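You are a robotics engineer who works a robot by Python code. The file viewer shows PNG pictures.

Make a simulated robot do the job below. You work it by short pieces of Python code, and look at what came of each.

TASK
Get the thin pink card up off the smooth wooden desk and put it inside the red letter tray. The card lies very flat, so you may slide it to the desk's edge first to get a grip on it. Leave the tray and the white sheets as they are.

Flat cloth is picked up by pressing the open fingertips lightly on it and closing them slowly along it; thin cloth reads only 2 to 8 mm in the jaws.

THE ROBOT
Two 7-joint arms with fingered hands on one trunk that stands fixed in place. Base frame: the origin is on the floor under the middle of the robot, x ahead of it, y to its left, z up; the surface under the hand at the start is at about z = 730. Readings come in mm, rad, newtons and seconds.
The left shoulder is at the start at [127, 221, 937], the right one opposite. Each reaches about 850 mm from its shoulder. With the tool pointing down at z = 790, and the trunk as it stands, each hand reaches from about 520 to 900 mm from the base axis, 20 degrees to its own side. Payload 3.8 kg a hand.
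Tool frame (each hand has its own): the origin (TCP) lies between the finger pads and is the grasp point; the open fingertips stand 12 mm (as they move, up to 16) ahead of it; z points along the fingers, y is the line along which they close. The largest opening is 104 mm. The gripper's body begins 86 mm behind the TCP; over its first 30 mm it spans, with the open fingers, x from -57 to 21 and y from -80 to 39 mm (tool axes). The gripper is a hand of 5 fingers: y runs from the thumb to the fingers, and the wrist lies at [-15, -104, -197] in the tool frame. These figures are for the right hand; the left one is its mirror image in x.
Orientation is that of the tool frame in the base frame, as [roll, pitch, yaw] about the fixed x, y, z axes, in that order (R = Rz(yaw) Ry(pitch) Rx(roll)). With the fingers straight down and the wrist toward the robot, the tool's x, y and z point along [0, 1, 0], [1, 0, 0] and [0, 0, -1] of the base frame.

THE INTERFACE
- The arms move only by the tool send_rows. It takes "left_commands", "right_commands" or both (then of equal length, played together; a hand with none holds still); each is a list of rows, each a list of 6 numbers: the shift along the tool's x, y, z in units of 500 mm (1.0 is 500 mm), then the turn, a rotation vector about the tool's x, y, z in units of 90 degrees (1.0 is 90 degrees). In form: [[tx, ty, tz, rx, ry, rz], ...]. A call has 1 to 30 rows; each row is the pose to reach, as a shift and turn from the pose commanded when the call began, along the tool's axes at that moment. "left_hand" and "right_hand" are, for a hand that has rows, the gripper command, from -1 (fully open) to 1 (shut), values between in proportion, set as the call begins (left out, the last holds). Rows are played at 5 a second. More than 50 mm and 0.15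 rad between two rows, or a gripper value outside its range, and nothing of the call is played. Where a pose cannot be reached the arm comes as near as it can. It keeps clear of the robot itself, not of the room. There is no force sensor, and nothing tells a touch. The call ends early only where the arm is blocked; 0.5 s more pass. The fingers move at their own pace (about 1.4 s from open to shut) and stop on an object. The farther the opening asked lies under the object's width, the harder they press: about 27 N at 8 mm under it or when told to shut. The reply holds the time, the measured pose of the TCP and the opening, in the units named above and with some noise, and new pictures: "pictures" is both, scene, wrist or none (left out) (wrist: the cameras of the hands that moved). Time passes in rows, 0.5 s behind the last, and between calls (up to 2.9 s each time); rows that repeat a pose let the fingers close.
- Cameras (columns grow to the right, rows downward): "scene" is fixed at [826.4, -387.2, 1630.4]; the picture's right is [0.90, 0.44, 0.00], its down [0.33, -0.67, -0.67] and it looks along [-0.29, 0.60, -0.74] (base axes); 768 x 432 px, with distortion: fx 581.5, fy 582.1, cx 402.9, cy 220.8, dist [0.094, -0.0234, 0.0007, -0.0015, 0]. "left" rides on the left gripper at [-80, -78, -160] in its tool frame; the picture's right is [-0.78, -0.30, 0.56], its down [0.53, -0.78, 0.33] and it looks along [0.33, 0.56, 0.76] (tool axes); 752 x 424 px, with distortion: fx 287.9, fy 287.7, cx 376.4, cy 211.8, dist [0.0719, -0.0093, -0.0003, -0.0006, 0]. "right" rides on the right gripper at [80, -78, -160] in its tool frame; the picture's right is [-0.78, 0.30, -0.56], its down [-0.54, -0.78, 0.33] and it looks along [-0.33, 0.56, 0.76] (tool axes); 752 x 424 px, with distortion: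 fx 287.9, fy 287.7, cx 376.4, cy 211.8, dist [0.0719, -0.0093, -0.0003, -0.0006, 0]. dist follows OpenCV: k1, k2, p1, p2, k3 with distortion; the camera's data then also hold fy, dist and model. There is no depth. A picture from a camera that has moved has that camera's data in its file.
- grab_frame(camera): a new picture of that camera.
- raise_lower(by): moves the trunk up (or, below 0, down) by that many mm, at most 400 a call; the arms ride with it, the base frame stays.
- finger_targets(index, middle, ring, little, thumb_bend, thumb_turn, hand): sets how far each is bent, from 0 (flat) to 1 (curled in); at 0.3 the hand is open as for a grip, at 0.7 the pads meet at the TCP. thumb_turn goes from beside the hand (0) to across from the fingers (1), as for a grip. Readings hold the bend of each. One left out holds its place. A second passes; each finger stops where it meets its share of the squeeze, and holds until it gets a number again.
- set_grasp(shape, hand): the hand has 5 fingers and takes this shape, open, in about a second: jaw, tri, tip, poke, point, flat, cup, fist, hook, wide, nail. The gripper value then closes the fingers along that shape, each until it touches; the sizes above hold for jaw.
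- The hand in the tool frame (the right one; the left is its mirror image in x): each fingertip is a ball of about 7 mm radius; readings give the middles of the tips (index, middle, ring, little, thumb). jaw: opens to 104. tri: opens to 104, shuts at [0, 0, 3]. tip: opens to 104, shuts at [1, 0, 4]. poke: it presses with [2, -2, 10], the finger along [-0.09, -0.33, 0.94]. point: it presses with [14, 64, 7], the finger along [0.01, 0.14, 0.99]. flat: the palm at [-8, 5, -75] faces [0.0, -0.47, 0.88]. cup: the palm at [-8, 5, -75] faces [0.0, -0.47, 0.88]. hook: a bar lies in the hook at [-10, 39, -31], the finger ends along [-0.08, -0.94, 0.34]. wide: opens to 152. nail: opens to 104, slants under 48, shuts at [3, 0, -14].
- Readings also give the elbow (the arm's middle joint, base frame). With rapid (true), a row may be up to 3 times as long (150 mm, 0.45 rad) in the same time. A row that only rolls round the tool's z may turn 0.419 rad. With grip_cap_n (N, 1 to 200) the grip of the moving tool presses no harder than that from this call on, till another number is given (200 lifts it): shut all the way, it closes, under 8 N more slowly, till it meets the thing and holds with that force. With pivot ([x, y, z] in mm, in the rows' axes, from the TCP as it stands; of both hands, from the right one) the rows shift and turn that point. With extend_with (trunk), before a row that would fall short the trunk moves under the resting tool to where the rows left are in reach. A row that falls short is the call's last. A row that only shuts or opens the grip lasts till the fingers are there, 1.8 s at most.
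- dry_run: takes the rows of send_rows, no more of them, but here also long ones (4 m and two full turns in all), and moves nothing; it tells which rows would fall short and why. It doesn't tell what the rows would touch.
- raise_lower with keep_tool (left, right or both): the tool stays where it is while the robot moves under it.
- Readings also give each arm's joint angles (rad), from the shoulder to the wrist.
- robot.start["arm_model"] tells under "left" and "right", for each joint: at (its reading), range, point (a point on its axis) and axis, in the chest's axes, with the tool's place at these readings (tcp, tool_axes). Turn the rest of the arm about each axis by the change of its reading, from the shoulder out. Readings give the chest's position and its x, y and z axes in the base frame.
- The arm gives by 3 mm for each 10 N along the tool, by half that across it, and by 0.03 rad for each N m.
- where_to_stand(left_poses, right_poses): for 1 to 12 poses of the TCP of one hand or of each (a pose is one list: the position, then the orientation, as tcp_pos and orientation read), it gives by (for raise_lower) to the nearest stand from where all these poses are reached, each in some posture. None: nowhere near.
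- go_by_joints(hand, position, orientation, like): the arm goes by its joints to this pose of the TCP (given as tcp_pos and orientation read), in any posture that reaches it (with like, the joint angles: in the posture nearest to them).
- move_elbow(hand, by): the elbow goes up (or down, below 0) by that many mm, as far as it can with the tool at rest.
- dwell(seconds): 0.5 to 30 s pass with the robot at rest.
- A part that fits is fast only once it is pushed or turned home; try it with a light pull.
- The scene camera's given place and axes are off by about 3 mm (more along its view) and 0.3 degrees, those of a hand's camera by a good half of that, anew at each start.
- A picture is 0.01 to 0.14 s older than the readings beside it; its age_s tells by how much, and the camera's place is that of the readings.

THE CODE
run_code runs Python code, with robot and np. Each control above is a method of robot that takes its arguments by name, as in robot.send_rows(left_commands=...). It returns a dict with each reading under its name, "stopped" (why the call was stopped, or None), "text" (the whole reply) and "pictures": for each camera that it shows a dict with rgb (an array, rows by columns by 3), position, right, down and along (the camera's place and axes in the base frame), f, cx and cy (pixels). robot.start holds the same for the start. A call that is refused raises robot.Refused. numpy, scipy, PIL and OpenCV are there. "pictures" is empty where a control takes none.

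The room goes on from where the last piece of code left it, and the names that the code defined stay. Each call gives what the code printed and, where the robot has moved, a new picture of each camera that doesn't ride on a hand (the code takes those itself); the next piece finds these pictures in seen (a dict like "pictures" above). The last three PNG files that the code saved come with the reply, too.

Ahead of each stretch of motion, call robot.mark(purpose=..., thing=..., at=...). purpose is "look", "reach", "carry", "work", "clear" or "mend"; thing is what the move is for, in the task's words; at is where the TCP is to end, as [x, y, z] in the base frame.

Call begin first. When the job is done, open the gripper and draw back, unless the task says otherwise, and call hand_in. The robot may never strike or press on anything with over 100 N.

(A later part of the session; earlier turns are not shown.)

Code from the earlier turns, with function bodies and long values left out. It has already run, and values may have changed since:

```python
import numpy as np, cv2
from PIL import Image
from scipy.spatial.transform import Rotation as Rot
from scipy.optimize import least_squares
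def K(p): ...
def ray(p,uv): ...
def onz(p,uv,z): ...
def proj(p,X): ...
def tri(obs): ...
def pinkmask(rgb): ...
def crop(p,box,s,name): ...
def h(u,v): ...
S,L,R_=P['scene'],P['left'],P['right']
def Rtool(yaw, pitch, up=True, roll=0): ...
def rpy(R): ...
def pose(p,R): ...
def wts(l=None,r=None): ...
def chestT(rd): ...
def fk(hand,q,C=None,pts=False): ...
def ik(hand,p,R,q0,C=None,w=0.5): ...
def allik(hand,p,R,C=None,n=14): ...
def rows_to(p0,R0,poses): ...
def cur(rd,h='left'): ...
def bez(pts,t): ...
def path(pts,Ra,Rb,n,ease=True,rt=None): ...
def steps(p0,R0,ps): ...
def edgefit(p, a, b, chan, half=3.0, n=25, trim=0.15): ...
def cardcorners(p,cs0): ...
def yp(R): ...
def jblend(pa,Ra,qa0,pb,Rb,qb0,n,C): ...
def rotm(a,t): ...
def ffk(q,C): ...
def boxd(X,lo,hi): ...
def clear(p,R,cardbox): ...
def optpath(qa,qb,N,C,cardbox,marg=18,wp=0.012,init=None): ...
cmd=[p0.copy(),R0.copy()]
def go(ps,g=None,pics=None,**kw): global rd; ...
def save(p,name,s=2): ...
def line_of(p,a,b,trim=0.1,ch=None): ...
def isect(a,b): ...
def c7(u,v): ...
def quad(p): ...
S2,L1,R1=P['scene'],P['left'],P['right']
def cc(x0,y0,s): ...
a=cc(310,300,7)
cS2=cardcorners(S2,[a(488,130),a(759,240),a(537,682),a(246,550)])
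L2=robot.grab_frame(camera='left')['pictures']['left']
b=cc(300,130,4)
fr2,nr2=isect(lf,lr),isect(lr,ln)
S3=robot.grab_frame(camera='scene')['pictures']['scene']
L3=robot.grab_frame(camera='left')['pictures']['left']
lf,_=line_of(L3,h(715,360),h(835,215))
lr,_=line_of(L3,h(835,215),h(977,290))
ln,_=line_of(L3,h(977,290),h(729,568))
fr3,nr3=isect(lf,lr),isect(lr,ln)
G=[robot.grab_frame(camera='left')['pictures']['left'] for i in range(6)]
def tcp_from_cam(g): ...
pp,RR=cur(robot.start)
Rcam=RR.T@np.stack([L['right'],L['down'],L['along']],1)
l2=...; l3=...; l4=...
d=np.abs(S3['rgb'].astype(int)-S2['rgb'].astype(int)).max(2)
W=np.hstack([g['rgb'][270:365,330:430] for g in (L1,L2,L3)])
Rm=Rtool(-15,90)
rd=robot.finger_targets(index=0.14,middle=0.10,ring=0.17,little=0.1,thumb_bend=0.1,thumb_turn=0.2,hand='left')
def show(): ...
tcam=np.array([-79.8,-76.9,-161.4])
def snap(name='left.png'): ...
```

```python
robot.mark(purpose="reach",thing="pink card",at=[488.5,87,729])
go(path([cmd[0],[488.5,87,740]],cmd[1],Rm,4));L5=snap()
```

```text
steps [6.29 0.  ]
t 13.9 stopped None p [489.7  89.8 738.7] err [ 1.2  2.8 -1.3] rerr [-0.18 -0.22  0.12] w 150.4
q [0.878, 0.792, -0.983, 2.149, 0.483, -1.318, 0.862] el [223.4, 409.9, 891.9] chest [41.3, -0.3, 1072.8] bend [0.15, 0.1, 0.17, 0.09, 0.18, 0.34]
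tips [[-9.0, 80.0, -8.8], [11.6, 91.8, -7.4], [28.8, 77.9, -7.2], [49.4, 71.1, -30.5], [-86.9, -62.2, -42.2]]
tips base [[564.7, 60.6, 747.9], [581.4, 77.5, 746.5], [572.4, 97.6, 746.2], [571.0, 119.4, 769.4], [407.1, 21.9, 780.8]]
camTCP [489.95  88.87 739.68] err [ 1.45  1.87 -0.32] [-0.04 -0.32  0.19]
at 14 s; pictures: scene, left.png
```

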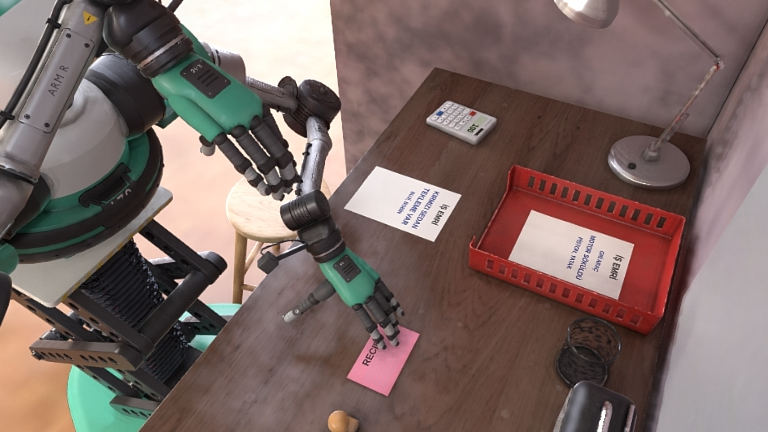

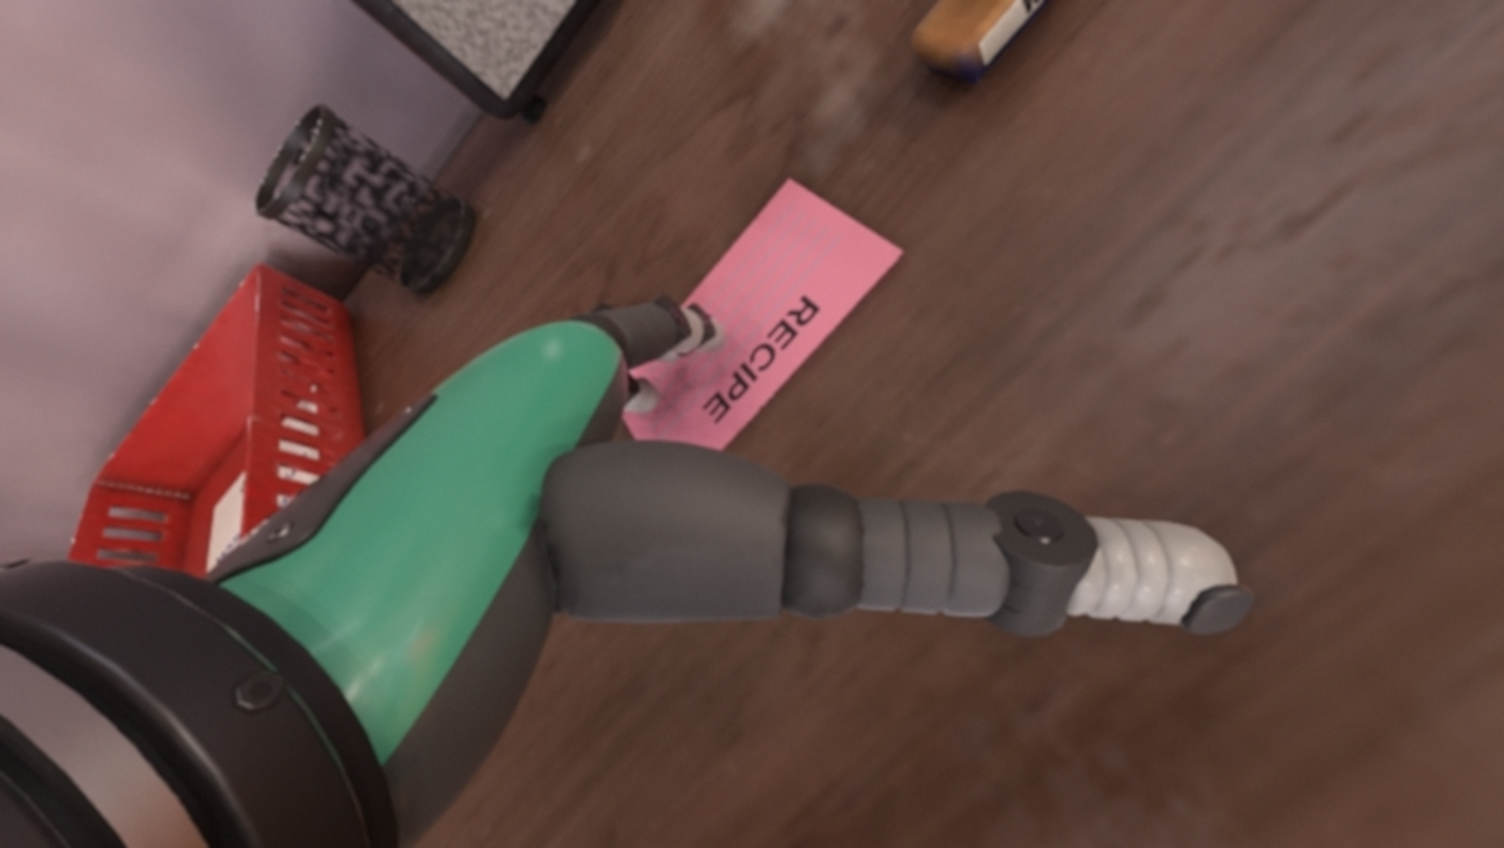

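```python
tipsT=np.array(rd['left_fingertips'])[:3];ctr=tipsT.mean(0)
n=np.array([-0.0446,-0.066,1]);n/=np.linalg.norm(n)   # tool direction that shall point straight down
Ralign=Rot.align_vectors([[0,0,1]],[n])[0].as_matrix()
def Rp(yaw): return Rtool(yaw,90)@Ralign
print((tipsT@Rp(-15).T)[:,2])
def padpose(c,yaw): R=Rp(yaw);return np.array(c,float)-R@ctr,R
pt,Rt=padpose([573.5,75,735.5],-15);print(pt)
robot.mark(purpose="reach",thing="pink card",at=[float(v) for v in pt])
pm,_=padpose([573.5,75,742],-15)
go(path([cmd[0],pm],cmd[1],Rt,2,False)+path([pm,pt],Rt,Rt,3,False));L6=snap()
```

```text
[13.64 13.93 13.58]
[491.2   86.71 721.78]
steps [6.01 0.04]
t 15.4 stopped None p [491.9  86.7 724.1] err [ 0.7  -0.01  2.32] rerr [-0.29 -0.32  0.07] w 156.9
q [0.838, 0.785, -1.026, 2.149, 0.332, -1.276, 0.897] el [214.8, 408.6, 882.7] chest [40.9, -0.2, 1072.9] bend [0.15, 0.1, 0.17, 0.09, 0.09, 0.19]
tips [[-8.5, 79.7, -8.3], [11.2, 93.1, -7.4], [29.7, 78.1, -8.4], [50.2, 69.8, -29.7], [-98.8, -55.8, -61.8]]
tips base [[565.8, 57.7, 737.8], [583.9, 73.3, 738.7], [574.1, 95.1, 739.3], [569.6, 116.5, 760.8], [407.9, 4.4, 777.6]]
camTCP [494.19  87.47 724.84] err [2.99 0.76 3.06] [-0.18 -0.49  0.32]
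at 15 s; pictures: scene, left.png
```

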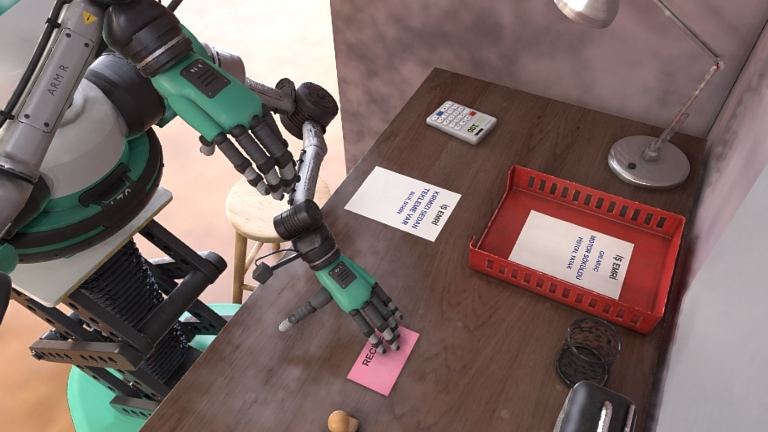

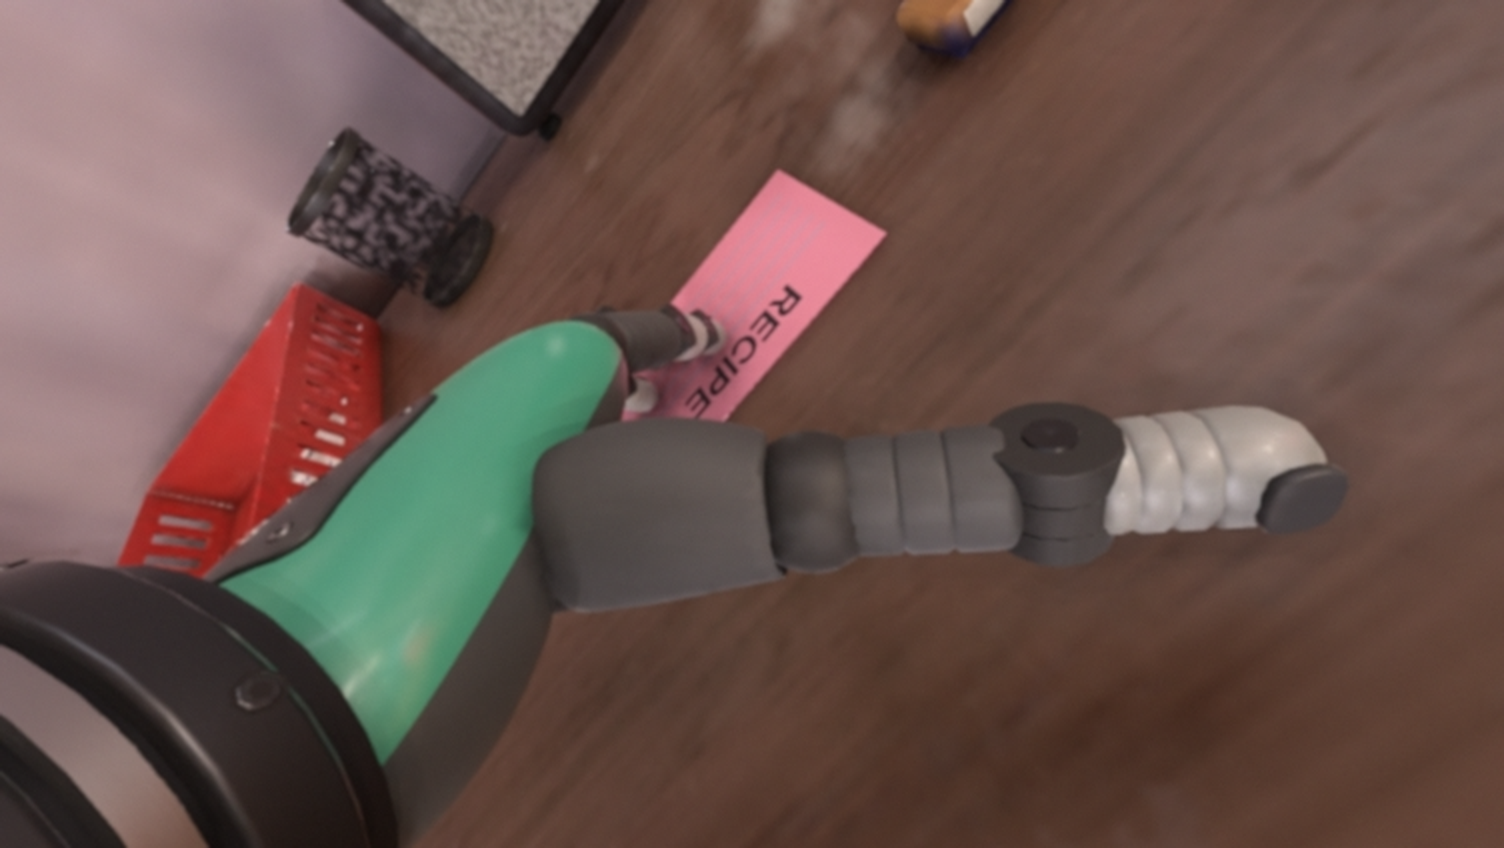

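```python
def slide(ca,ya,cb,yb,n):
    o=[]
    for i in range(1,n+1):
        t=i/n;t=0.35*t+0.65*(3*t*t-2*t**3);o.append(padpose(np.array(ca)*(1-t)+np.array(cb)*t,ya*(1-t)+yb*t))
    return o
sl=slide([573.5,75,735.7],-15,[334,165,735.7],-92,22)
print(robot.dry_run(left_commands=rows_to(*cmd,sl))['text'])
robot.mark(purpose="work",thing="pink card, slide to the desk's edge",at=[float(v) for v in sl[-1][0]])
go(sl[:4]);L7=snap()
```

```text
every row is in reach
left fingertips at the last pose, as now bent (base frame): [[316.0, 171.0, 735.0], [335.0, 157.0, 736.0], [355.0, 172.0, 737.0], [374.0, 180.0, 759.0], [229.0, 313.0, 776.0]]
steps [11.38  0.05]
t 16.7 stopped None p [466.9 112.7 723.4] err [1.55 2.07 1.42] rerr [-0.02 -0.41 -0.06] w 159.3
q [0.794, 0.969, -1.007, 2.244, 0.445, -1.105, 0.766] el [191.4, 446.8, 912.0] chest [40.9, -0.3, 1072.8] bend [0.11, 0.1, 0.16, 0.09, 0.08, 0.19]
tips [[-8.7, 84.2, -11.3], [10.5, 93.3, -8.1], [30.2, 78.5, -6.4], [50.2, 69.8, -29.7], [-98.8, -55.8, -61.8]]
tips base [[538.8, 69.9, 740.3], [555.2, 83.7, 738.7], [550.0, 107.8, 736.9], [548.3, 129.3, 760.4], [370.5, 44.9, 776.3]]
camTCP [466.33 111.91 723.81] err [0.97 1.28 1.83] [ 0.04 -0.52  0.06]
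at 17 s; pictures: scene, left.png
```

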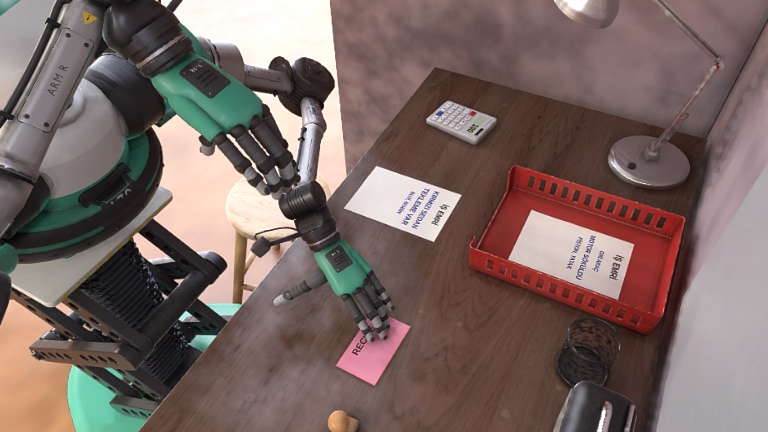

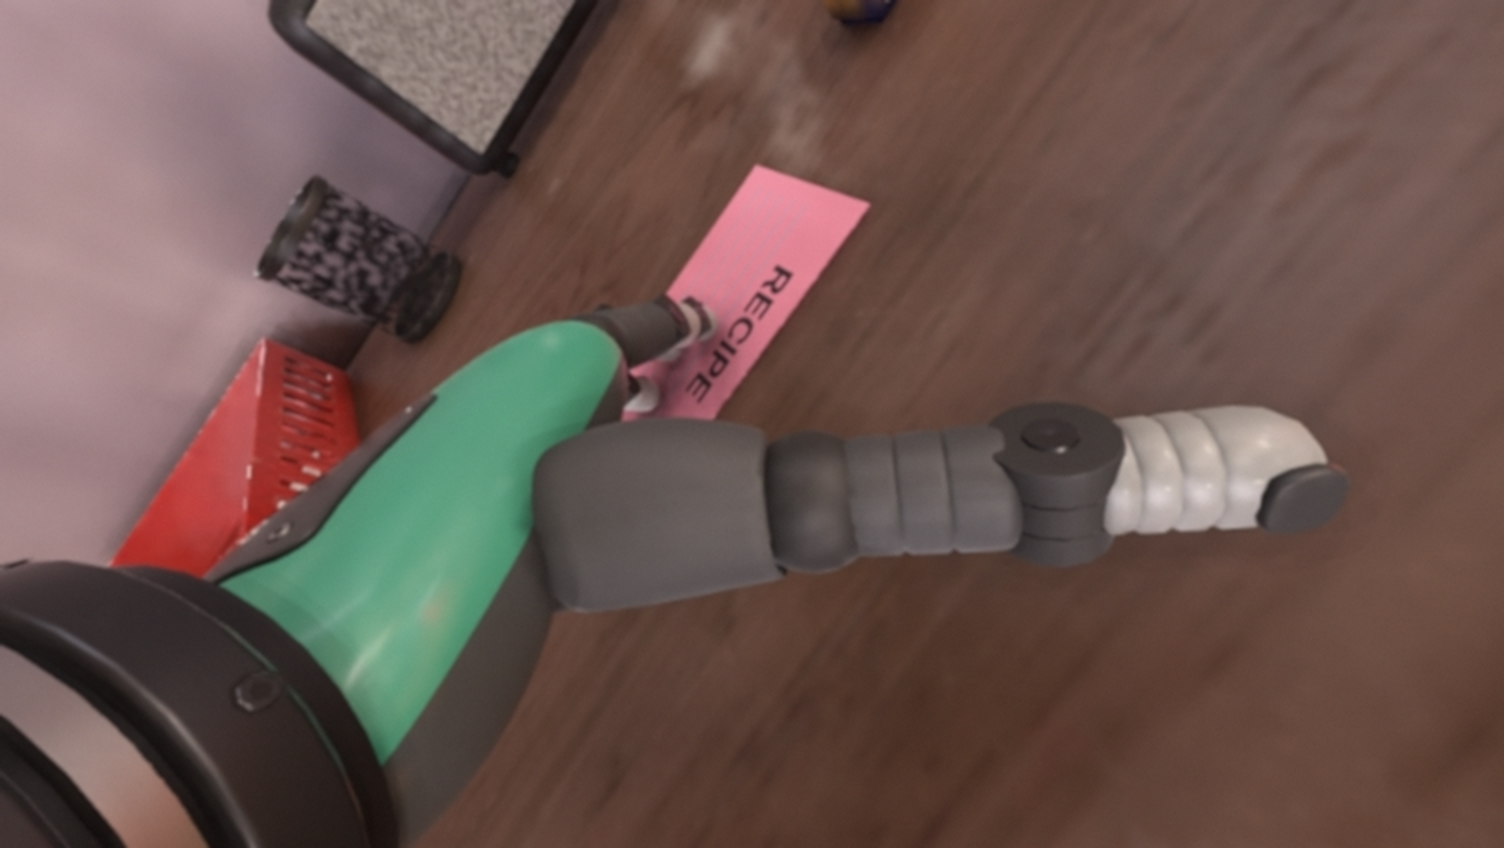

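```python
ZC=732.
def cardpose(p,z=ZC,init=None,show=False):
    # fit 127x76.2 rectangle to pink/desk boundary points
    m,c=quad(p);rgb=cv2.GaussianBlur(p['rgb'],(3,3),0)
    X=np.array([onz(p,u.astype(float),z) for u in c])[:,:2]
    (cx,cy),(w,hh),ang=cv2.minAreaRect(X.astype(np.float32));ang=np.radians(ang+(90 if hh>w else 0))
    def f(v):
        d=X-v[:2];u=d@[np.cos(v[2]),np.sin(v[2])];t=d@[-np.sin(v[2]),np.cos(v[2])]
        e=np.maximum(np.abs(u)-63,np.abs(t)-37.6);return np.where(e>0,3*e,e)
    s=least_squares(f,init if init is not None else [cx,cy,ang],loss='cauchy',f_scale=1.0,x_scale=[1,1,.02])
    return np.array([s.x[0],s.x[1],np.degrees(s.x[2])%180]),np.mean(np.abs(s.fun)<2)
S4=robot.grab_frame(camera='scene')['pictures']['scene']
for p in (S3,S4,L5,L6,L7): print(cardpose(p))
print(sl[3][0]+sl[3][1]@ctr, yp(sl[3][1]@np.array([[1,0,0],[0,0,1],[0,1,0]])))
crop(S4,(310,280,450,410),7,'a.png')
```

```text
(array([575.7 ,  49.61,  90.9 ]), np.float64(0.6729857819905213))
(array([551.48,  58.38,  87.91]), np.float64(0.678391959798995))
(array([575.68,  52.56,  90.65]), np.float64(0.6176470588235294))
(array([605.06,  27.35,   0.89]), np.float64(0.4807017543859649))
(array([576.16,  34.32, 177.75]), np.float64(0.48771929824561405))
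[544.69  85.83 735.7 ] [-24.  -4.]
at 17 s; pictures: a.png
```

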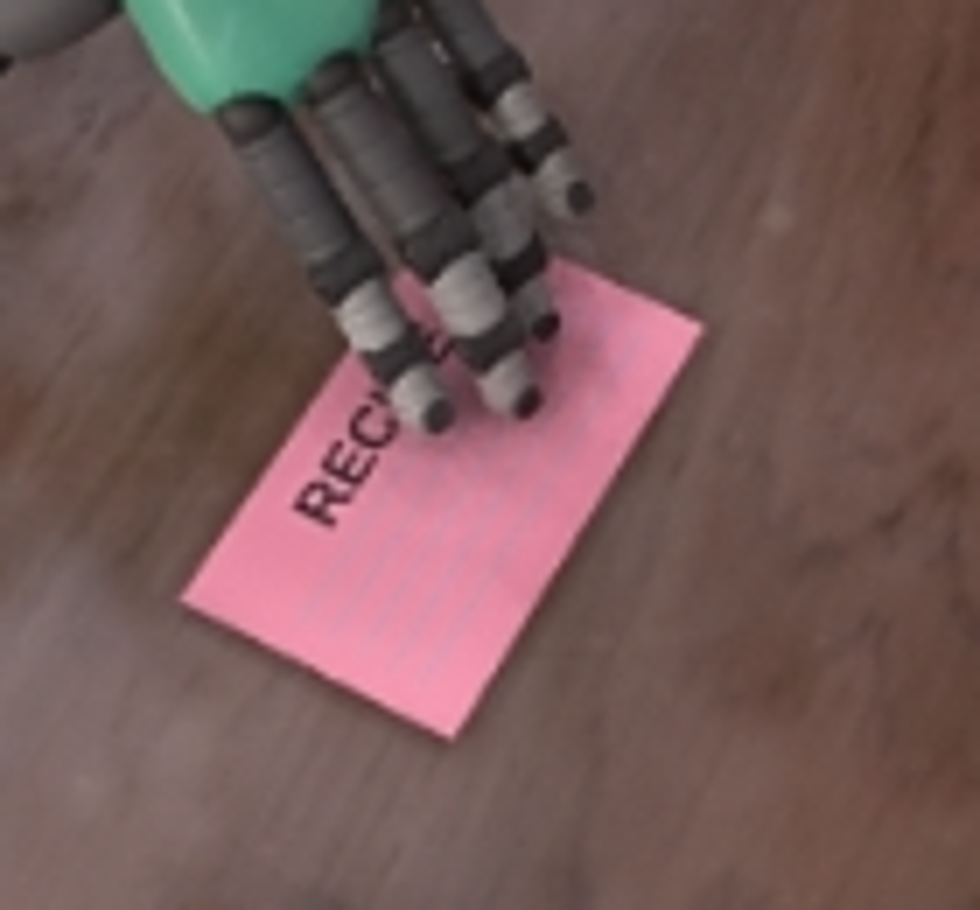

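```python
c_now=cmd[0]+cmd[1]@ctr
sl=slide([c_now[0],c_now[1],735.0],-24.3,[372,155,735.0],-85,17)
print(robot.dry_run(left_commands=rows_to(*cmd,sl))['text'])
go(sl);L8=snap()
S5=robot.grab_frame(camera='scene')['pictures']['scene'];print(cardpose(S5));crop(S5,(200,180,380,360),5,'a.png')
```

```text
every row is in reach
left fingertips at the last pose, as now bent (base frame): [[354.0, 155.0, 738.0], [374.0, 147.0, 736.0], [391.0, 164.0, 735.0], [410.0, 175.0, 758.0], [250.0, 289.0, 775.0]]
steps [13.57  0.08]
t 20.6 stopped None p [355.4 236.6 721.5] err [0.54 0.26 0.22] rerr [-0.19 -0.22  0.06] w 156.9
q [0.78, 1.6, -1.044, 2.187, 2.028, -0.735, -1.306] el [99.5, 516.1, 1055.0] chest [40.9, -0.4, 1072.8] bend [0.13, 0.1, 0.18, 0.09, 0.08, 0.19]
tips [[-8.9, 79.4, -8.8], [15.6, 90.3, -7.3], [28.0, 77.6, -7.1], [50.2, 69.8, -29.7], [-98.8, -55.8, -61.8]]
tips base [[352.9, 157.5, 735.4], [378.3, 148.7, 735.8], [389.6, 162.5, 735.3], [409.8, 173.7, 758.4], [249.0, 287.2, 774.5]]
camTCP [357.73 238.16 722.08] err [2.88 1.82 0.79] [-0.3  -0.33  0.29]
(array([440.86,  91.82,  76.04]), np.float64(0.935064935064935))
at 21 s; pictures: scene, left.png, a.png
```

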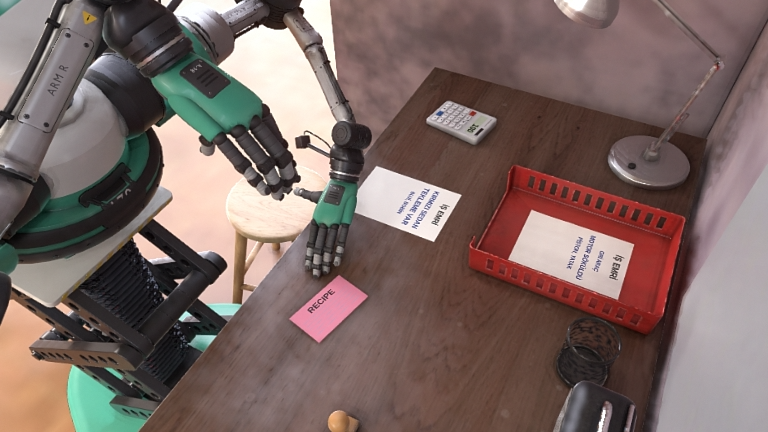

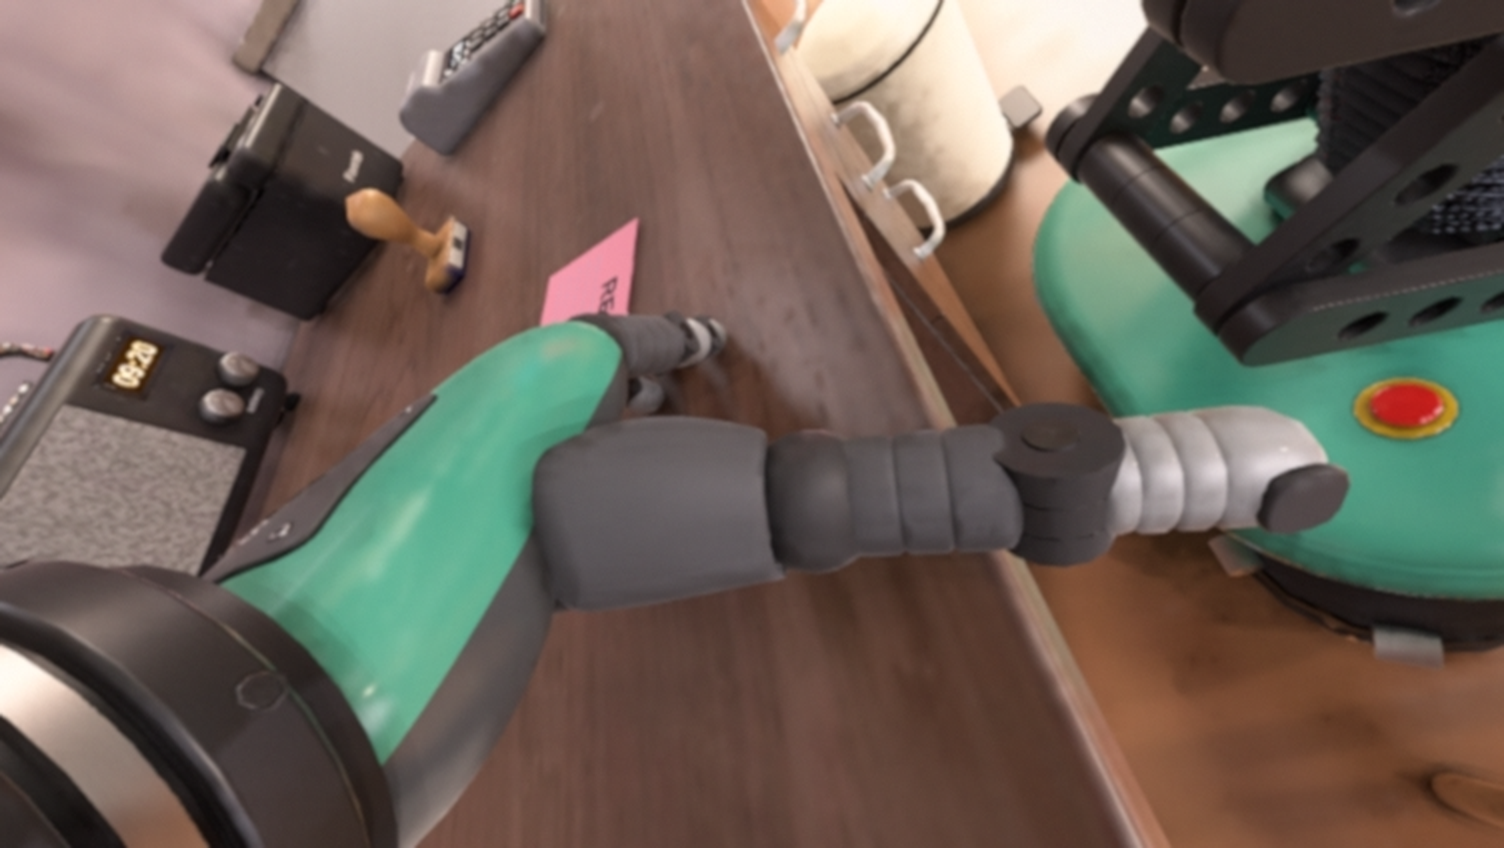

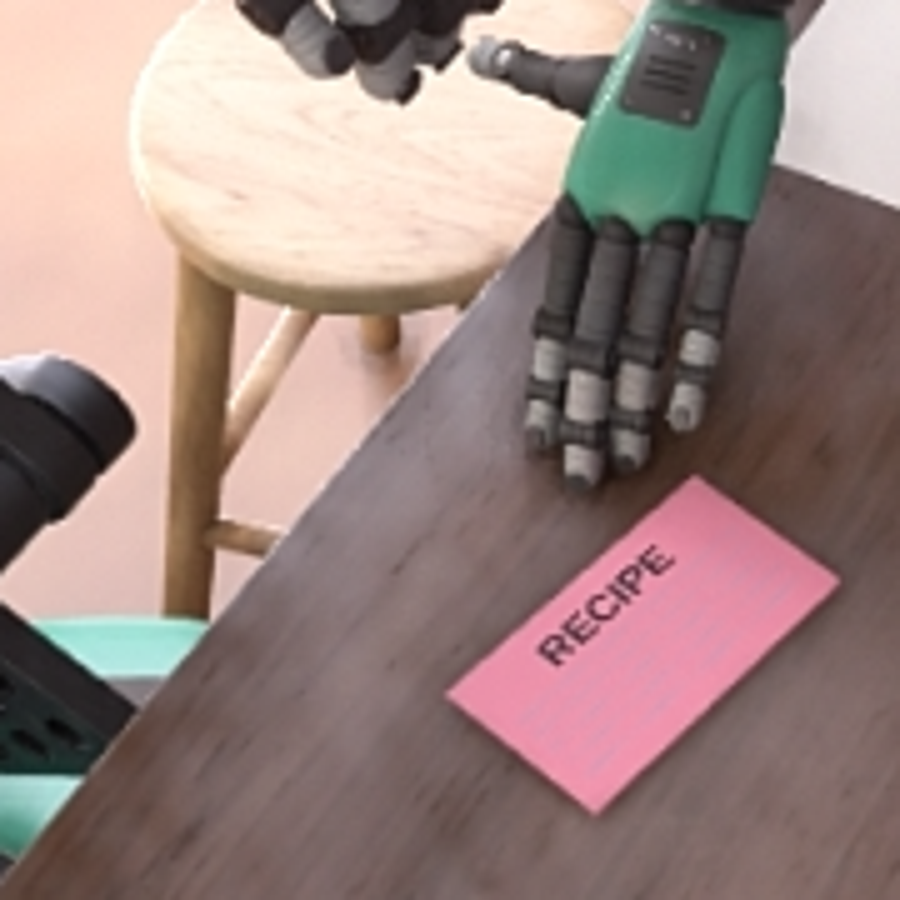

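```python
crop(L8,(260,95,400,220),8,'a.png')
R2=robot.grab_frame(camera='right')['pictures']['right'];save(R2,'right.png')
la,_=line_of(L8,h(552,274),h(638,217));lb,_=line_of(L8,h(638,217),h(631,310));lc,_=line_of(L8,h(552,274),h(541,322))
c1,c2=isect(la,lb),isect(la,lc)
e=cc(200,180,5);cS5=cardcorners(S5,[e(696,474),e(841,580),e(597,816),e(444,695)])
for z in (725,728,731,734):
    A,B=onz(L8,c1,z),onz(L8,c2,z);print(z,A,B,np.linalg.norm(A-B),'S',onz(S5,cS5[3],z),onz(S5,cS5[2],z))
print(tri([(L8,c1),(S5,cS5[3])]),tri([(L8,c2),(S5,cS5[2])]),sep='\n')
for z in (726,730): print([onz(L8,h(*u),z) for u in [(750,20),(835,215),(930,425),(1010,580),(1135,845)]])
crop(L8,(400,100,620,424),4,'b.png')
```

```text
725 [394.51  24.93 725.  ] [474.92   5.01 725.  ] 82.84454118411811 S [385.15  42.58 725.  ] [459.96  24.27 725.  ]
728 [391.84  30.86 728.  ] [470.63  11.33 728.  ] 81.16978630842836 S [386.61  41.15 728.  ] [461.17  22.91 728.  ]
731 [389.17  36.78 731.  ] [466.33  17.66 731.  ] 79.49503143273868 S [388.08  39.73 731.  ] [462.39  21.54 731.  ]
734 [386.5  42.7 734. ] [462.03  23.98 734.  ] 77.82027655704897 S [389.54  38.31 734.  ] [463.6   20.18 734.  ]
(array([388.37,  39.12, 732.08]), [array([-0.1,  0.2]), array([-0.2, -0. ])])
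(array([463.49,  21.01, 732.75]), [array([ 0.2, -0.3]), array([ 0.3, -0. ])])
[array([294.59, -44.24, 726.  ]), array([294.11, 131.69, 726.  ]), array([293.76, 232.79, 726.  ]), array([292.04, 279.51, 726.  ]), array([292.58, 328.78, 726.  ])]
[array([293.72, -34.41, 730.  ]), array([293.25, 136.74, 730.  ]), array([292.91, 235.09, 730.  ]), array([291.23, 280.55, 730.  ]), array([291.76, 328.48, 730.  ])]
at 21 s; pictures: a.png, right.png, b.png
```

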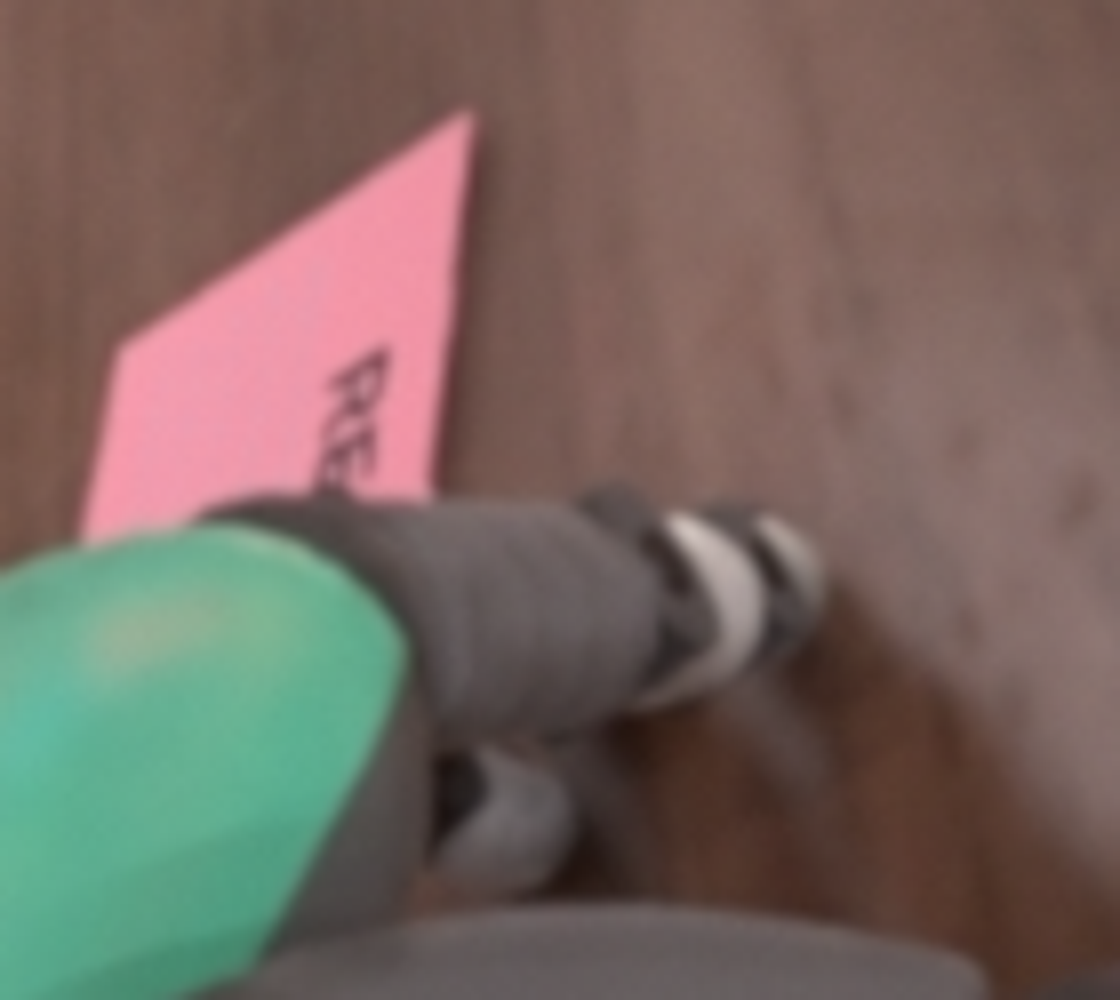

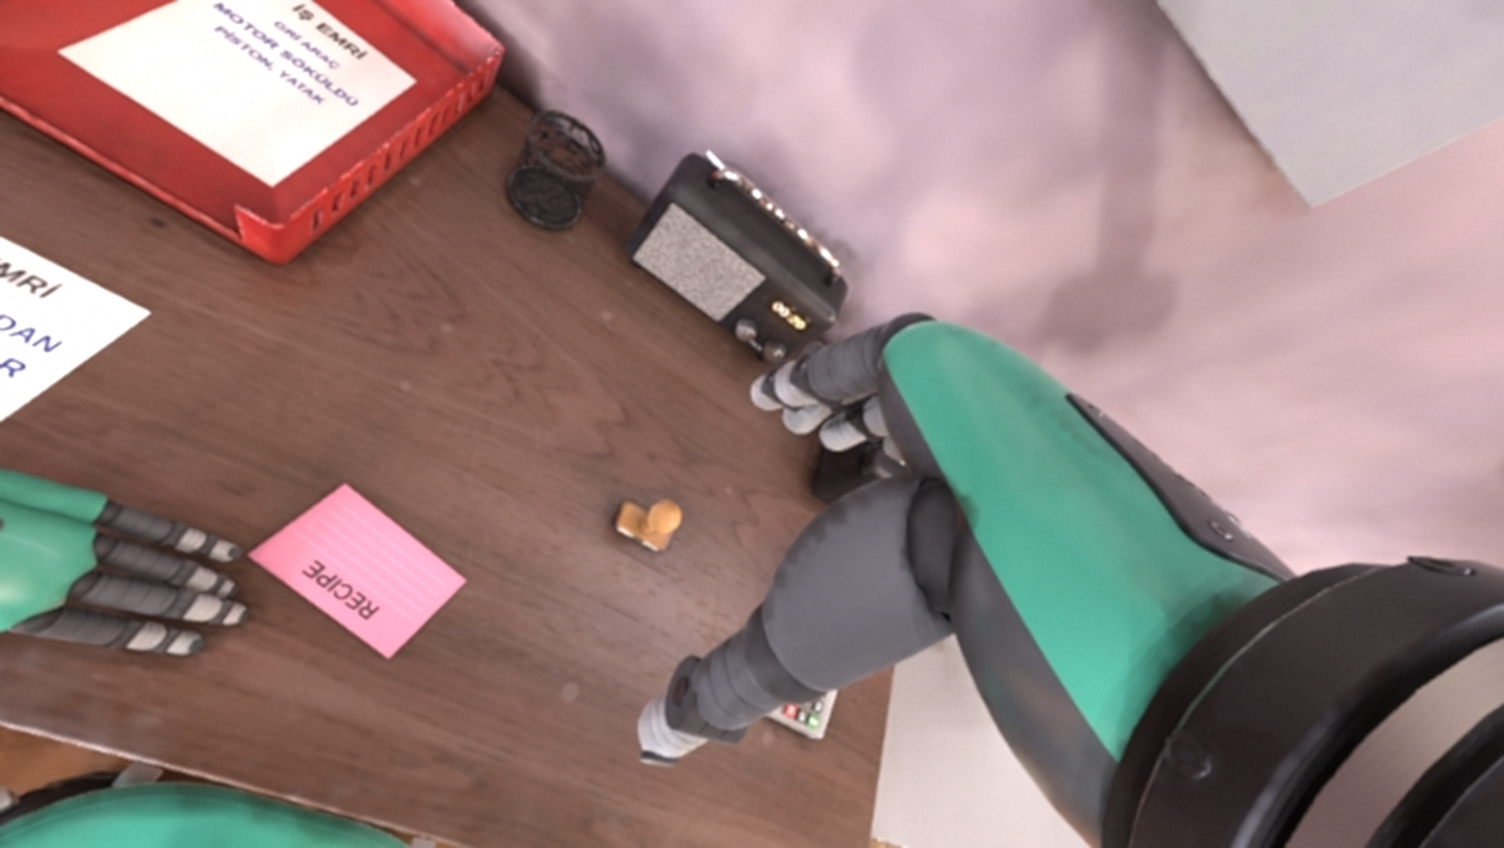

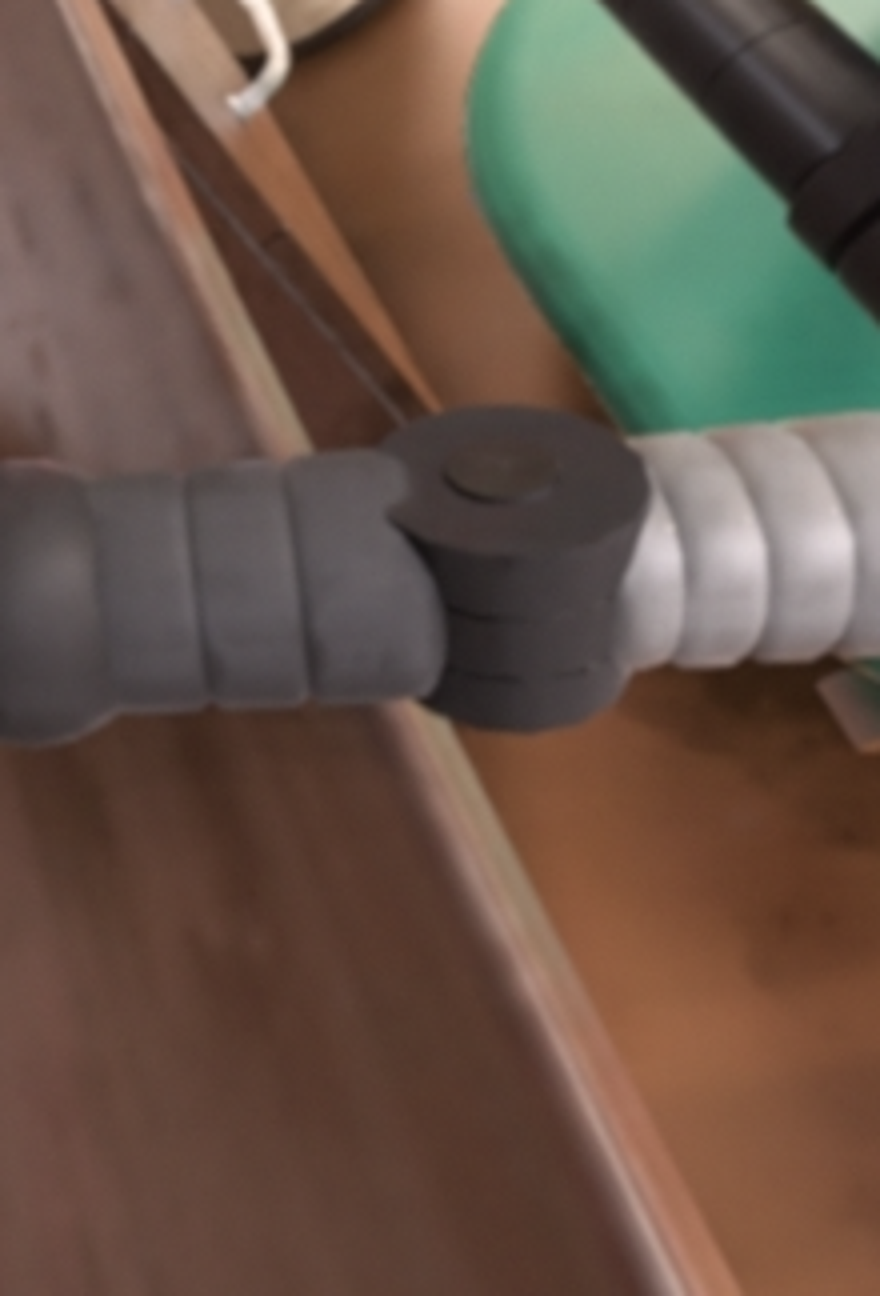

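```python
robot.mark(purpose="mend",thing="pink card, set the flat finger pads on it again",at=[440,212,735])
rd=robot.finger_targets(index=0.05,middle=0.02,ring=0.06,little=0.03,hand='left');show()
c_guess=np.array([10,96,-16.]);Rk=Rp(-85)
pt=np.array([455,116,750])-Rk@c_guess;print(pt)
go(path([cmd[0],cmd[0]+[0,0,12],pt+[0,0,6],pt],cmd[1],Rk,6));L9=snap()
```

```text
t 21.9 None p [356.3 239.1 720.5] err [ 1.44  2.76 -0.78] bend [0.03, 0.0, 0.06, 0.02, 0.08, 0.19]
tips [[-10.3, 91.6, -19.8], [10.8, 106.4, -18.6], [31.3, 90.9, -17.7], [53.6, 74.9, -34.7], [-98.8, -55.8, -61.8]]
base [[353.2, 148.3, 745.6], [375.5, 135.4, 746.3], [394.6, 152.7, 745.4], [414.5, 171.6, 762.3], [249.9, 289.1, 774.0]]
[437.64 209.57 727.29]
steps [26.41  0.  ]
t 23.5 stopped None p [440.1 210.8 726.7] err [ 2.46  1.23 -0.59] rerr [ 0.26 -0.12  0.2 ] w 162.8
q [0.942, 1.281, -1.019, 1.946, 1.866, -0.939, -1.126] el [160.0, 494.7, 989.3] chest [39.7, -0.2, 1071.5] bend [0.03, 0.0, 0.06, 0.02, 0.08, 0.19]
tips [[-10.3, 91.6, -19.8], [10.7, 104.7, -18.1], [31.3, 90.9, -17.7], [53.6, 74.9, -34.7], [-98.8, -55.8, -61.8]]
tips base [[437.0, 119.9, 751.6], [459.1, 108.7, 751.7], [478.4, 124.3, 751.4], [498.3, 143.2, 768.4], [333.6, 260.7, 780.2]]
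camTCP [441.39 211.83 726.66] err [ 3.75  2.27 -0.63] [ 0.06 -0.15  0.31]
at 24 s; pictures: scene, left.png
```

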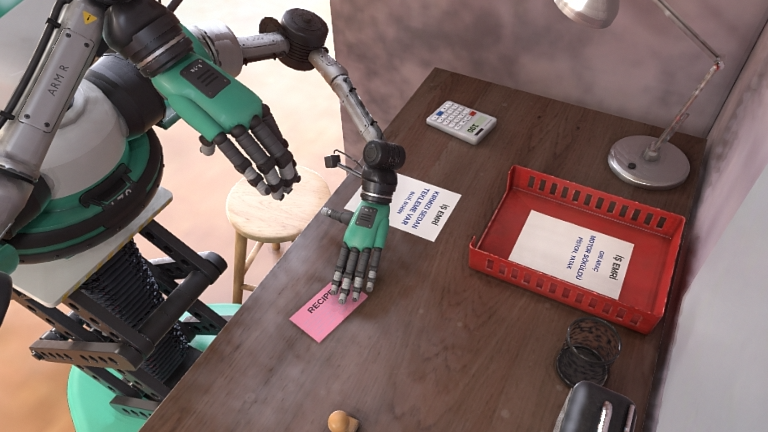

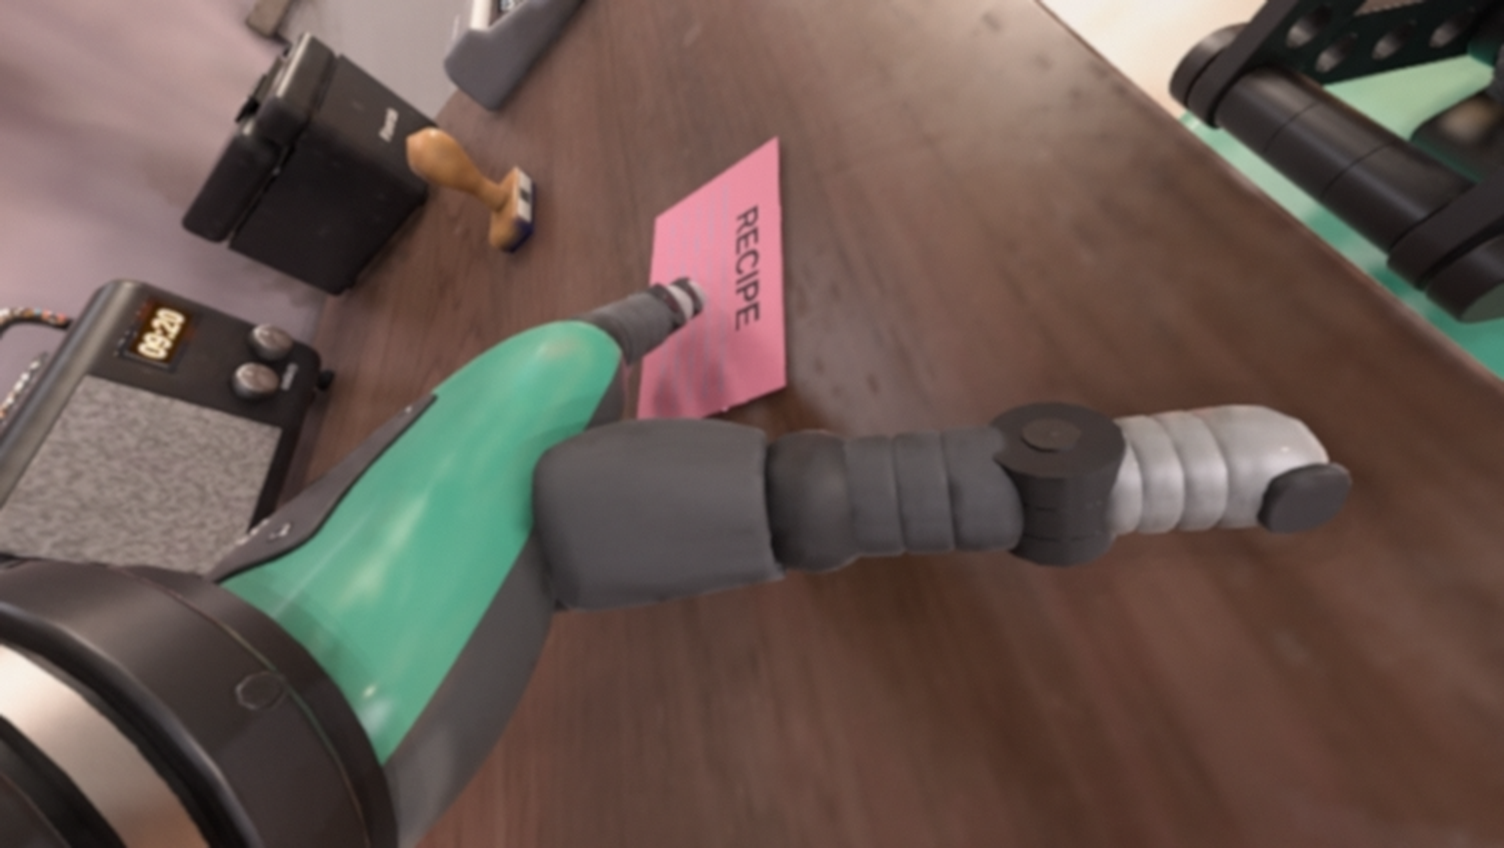

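```python
ctr=np.array(rd['left_fingertips'])[:3].mean(0)
pA=cmd[0]+[0,0,-15.0]
pB=pA+[-66,40,0]
robot.mark(purpose="work",thing="pink card, slide to the desk's edge",at=[float(v) for v in pA+[-138,80,0]])
ps=[(cmd[0]+[0,0,-7],Rk),(cmd[0]+[0,0,-12],Rk),(pA,Rk),(pA+[-1,0.6,0],Rk)]+path([pA+[-1,0.6,0],pB],Rk,Rk,7)
go(ps);L10=snap()
S6=robot.grab_frame(camera='scene')['pictures']['scene'];print(cardpose(S6,init=[380,130,np.radians(76)]));crop(S6,(200,180,380,360),5,'a.png')
```

```text
steps [14.31  0.  ]
t 26.2 stopped None p [373.7 251.3 714. ] err [2.06 1.73 1.71] rerr [-0.07 -0.27  0.18] w 162.7
q [0.785, 1.559, -1.035, 2.103, 2.047, -0.777, -1.347] el [104.0, 514.9, 1044.6] chest [39.7, -0.3, 1071.5] bend [0.04, 0.02, 0.07, 0.02, 0.07, 0.19]
tips [[-10.3, 91.6, -19.8], [11.3, 103.6, -16.7], [32.4, 91.4, -17.8], [53.6, 74.9, -34.7], [-98.8, -55.8, -61.8]]
tips base [[370.5, 160.6, 739.4], [393.2, 150.4, 738.2], [413.0, 164.6, 739.5], [431.7, 184.0, 756.3], [267.1, 301.6, 767.0]]
camTCP [374.35 251.38 715.38] err [2.71 1.81 3.09] [-0.14 -0.34  0.3 ]
(array([387.88, 124.53,  81.85]), np.float64(0.7226277372262774))
at 26 s; pictures: scene, left.png, a.png
```

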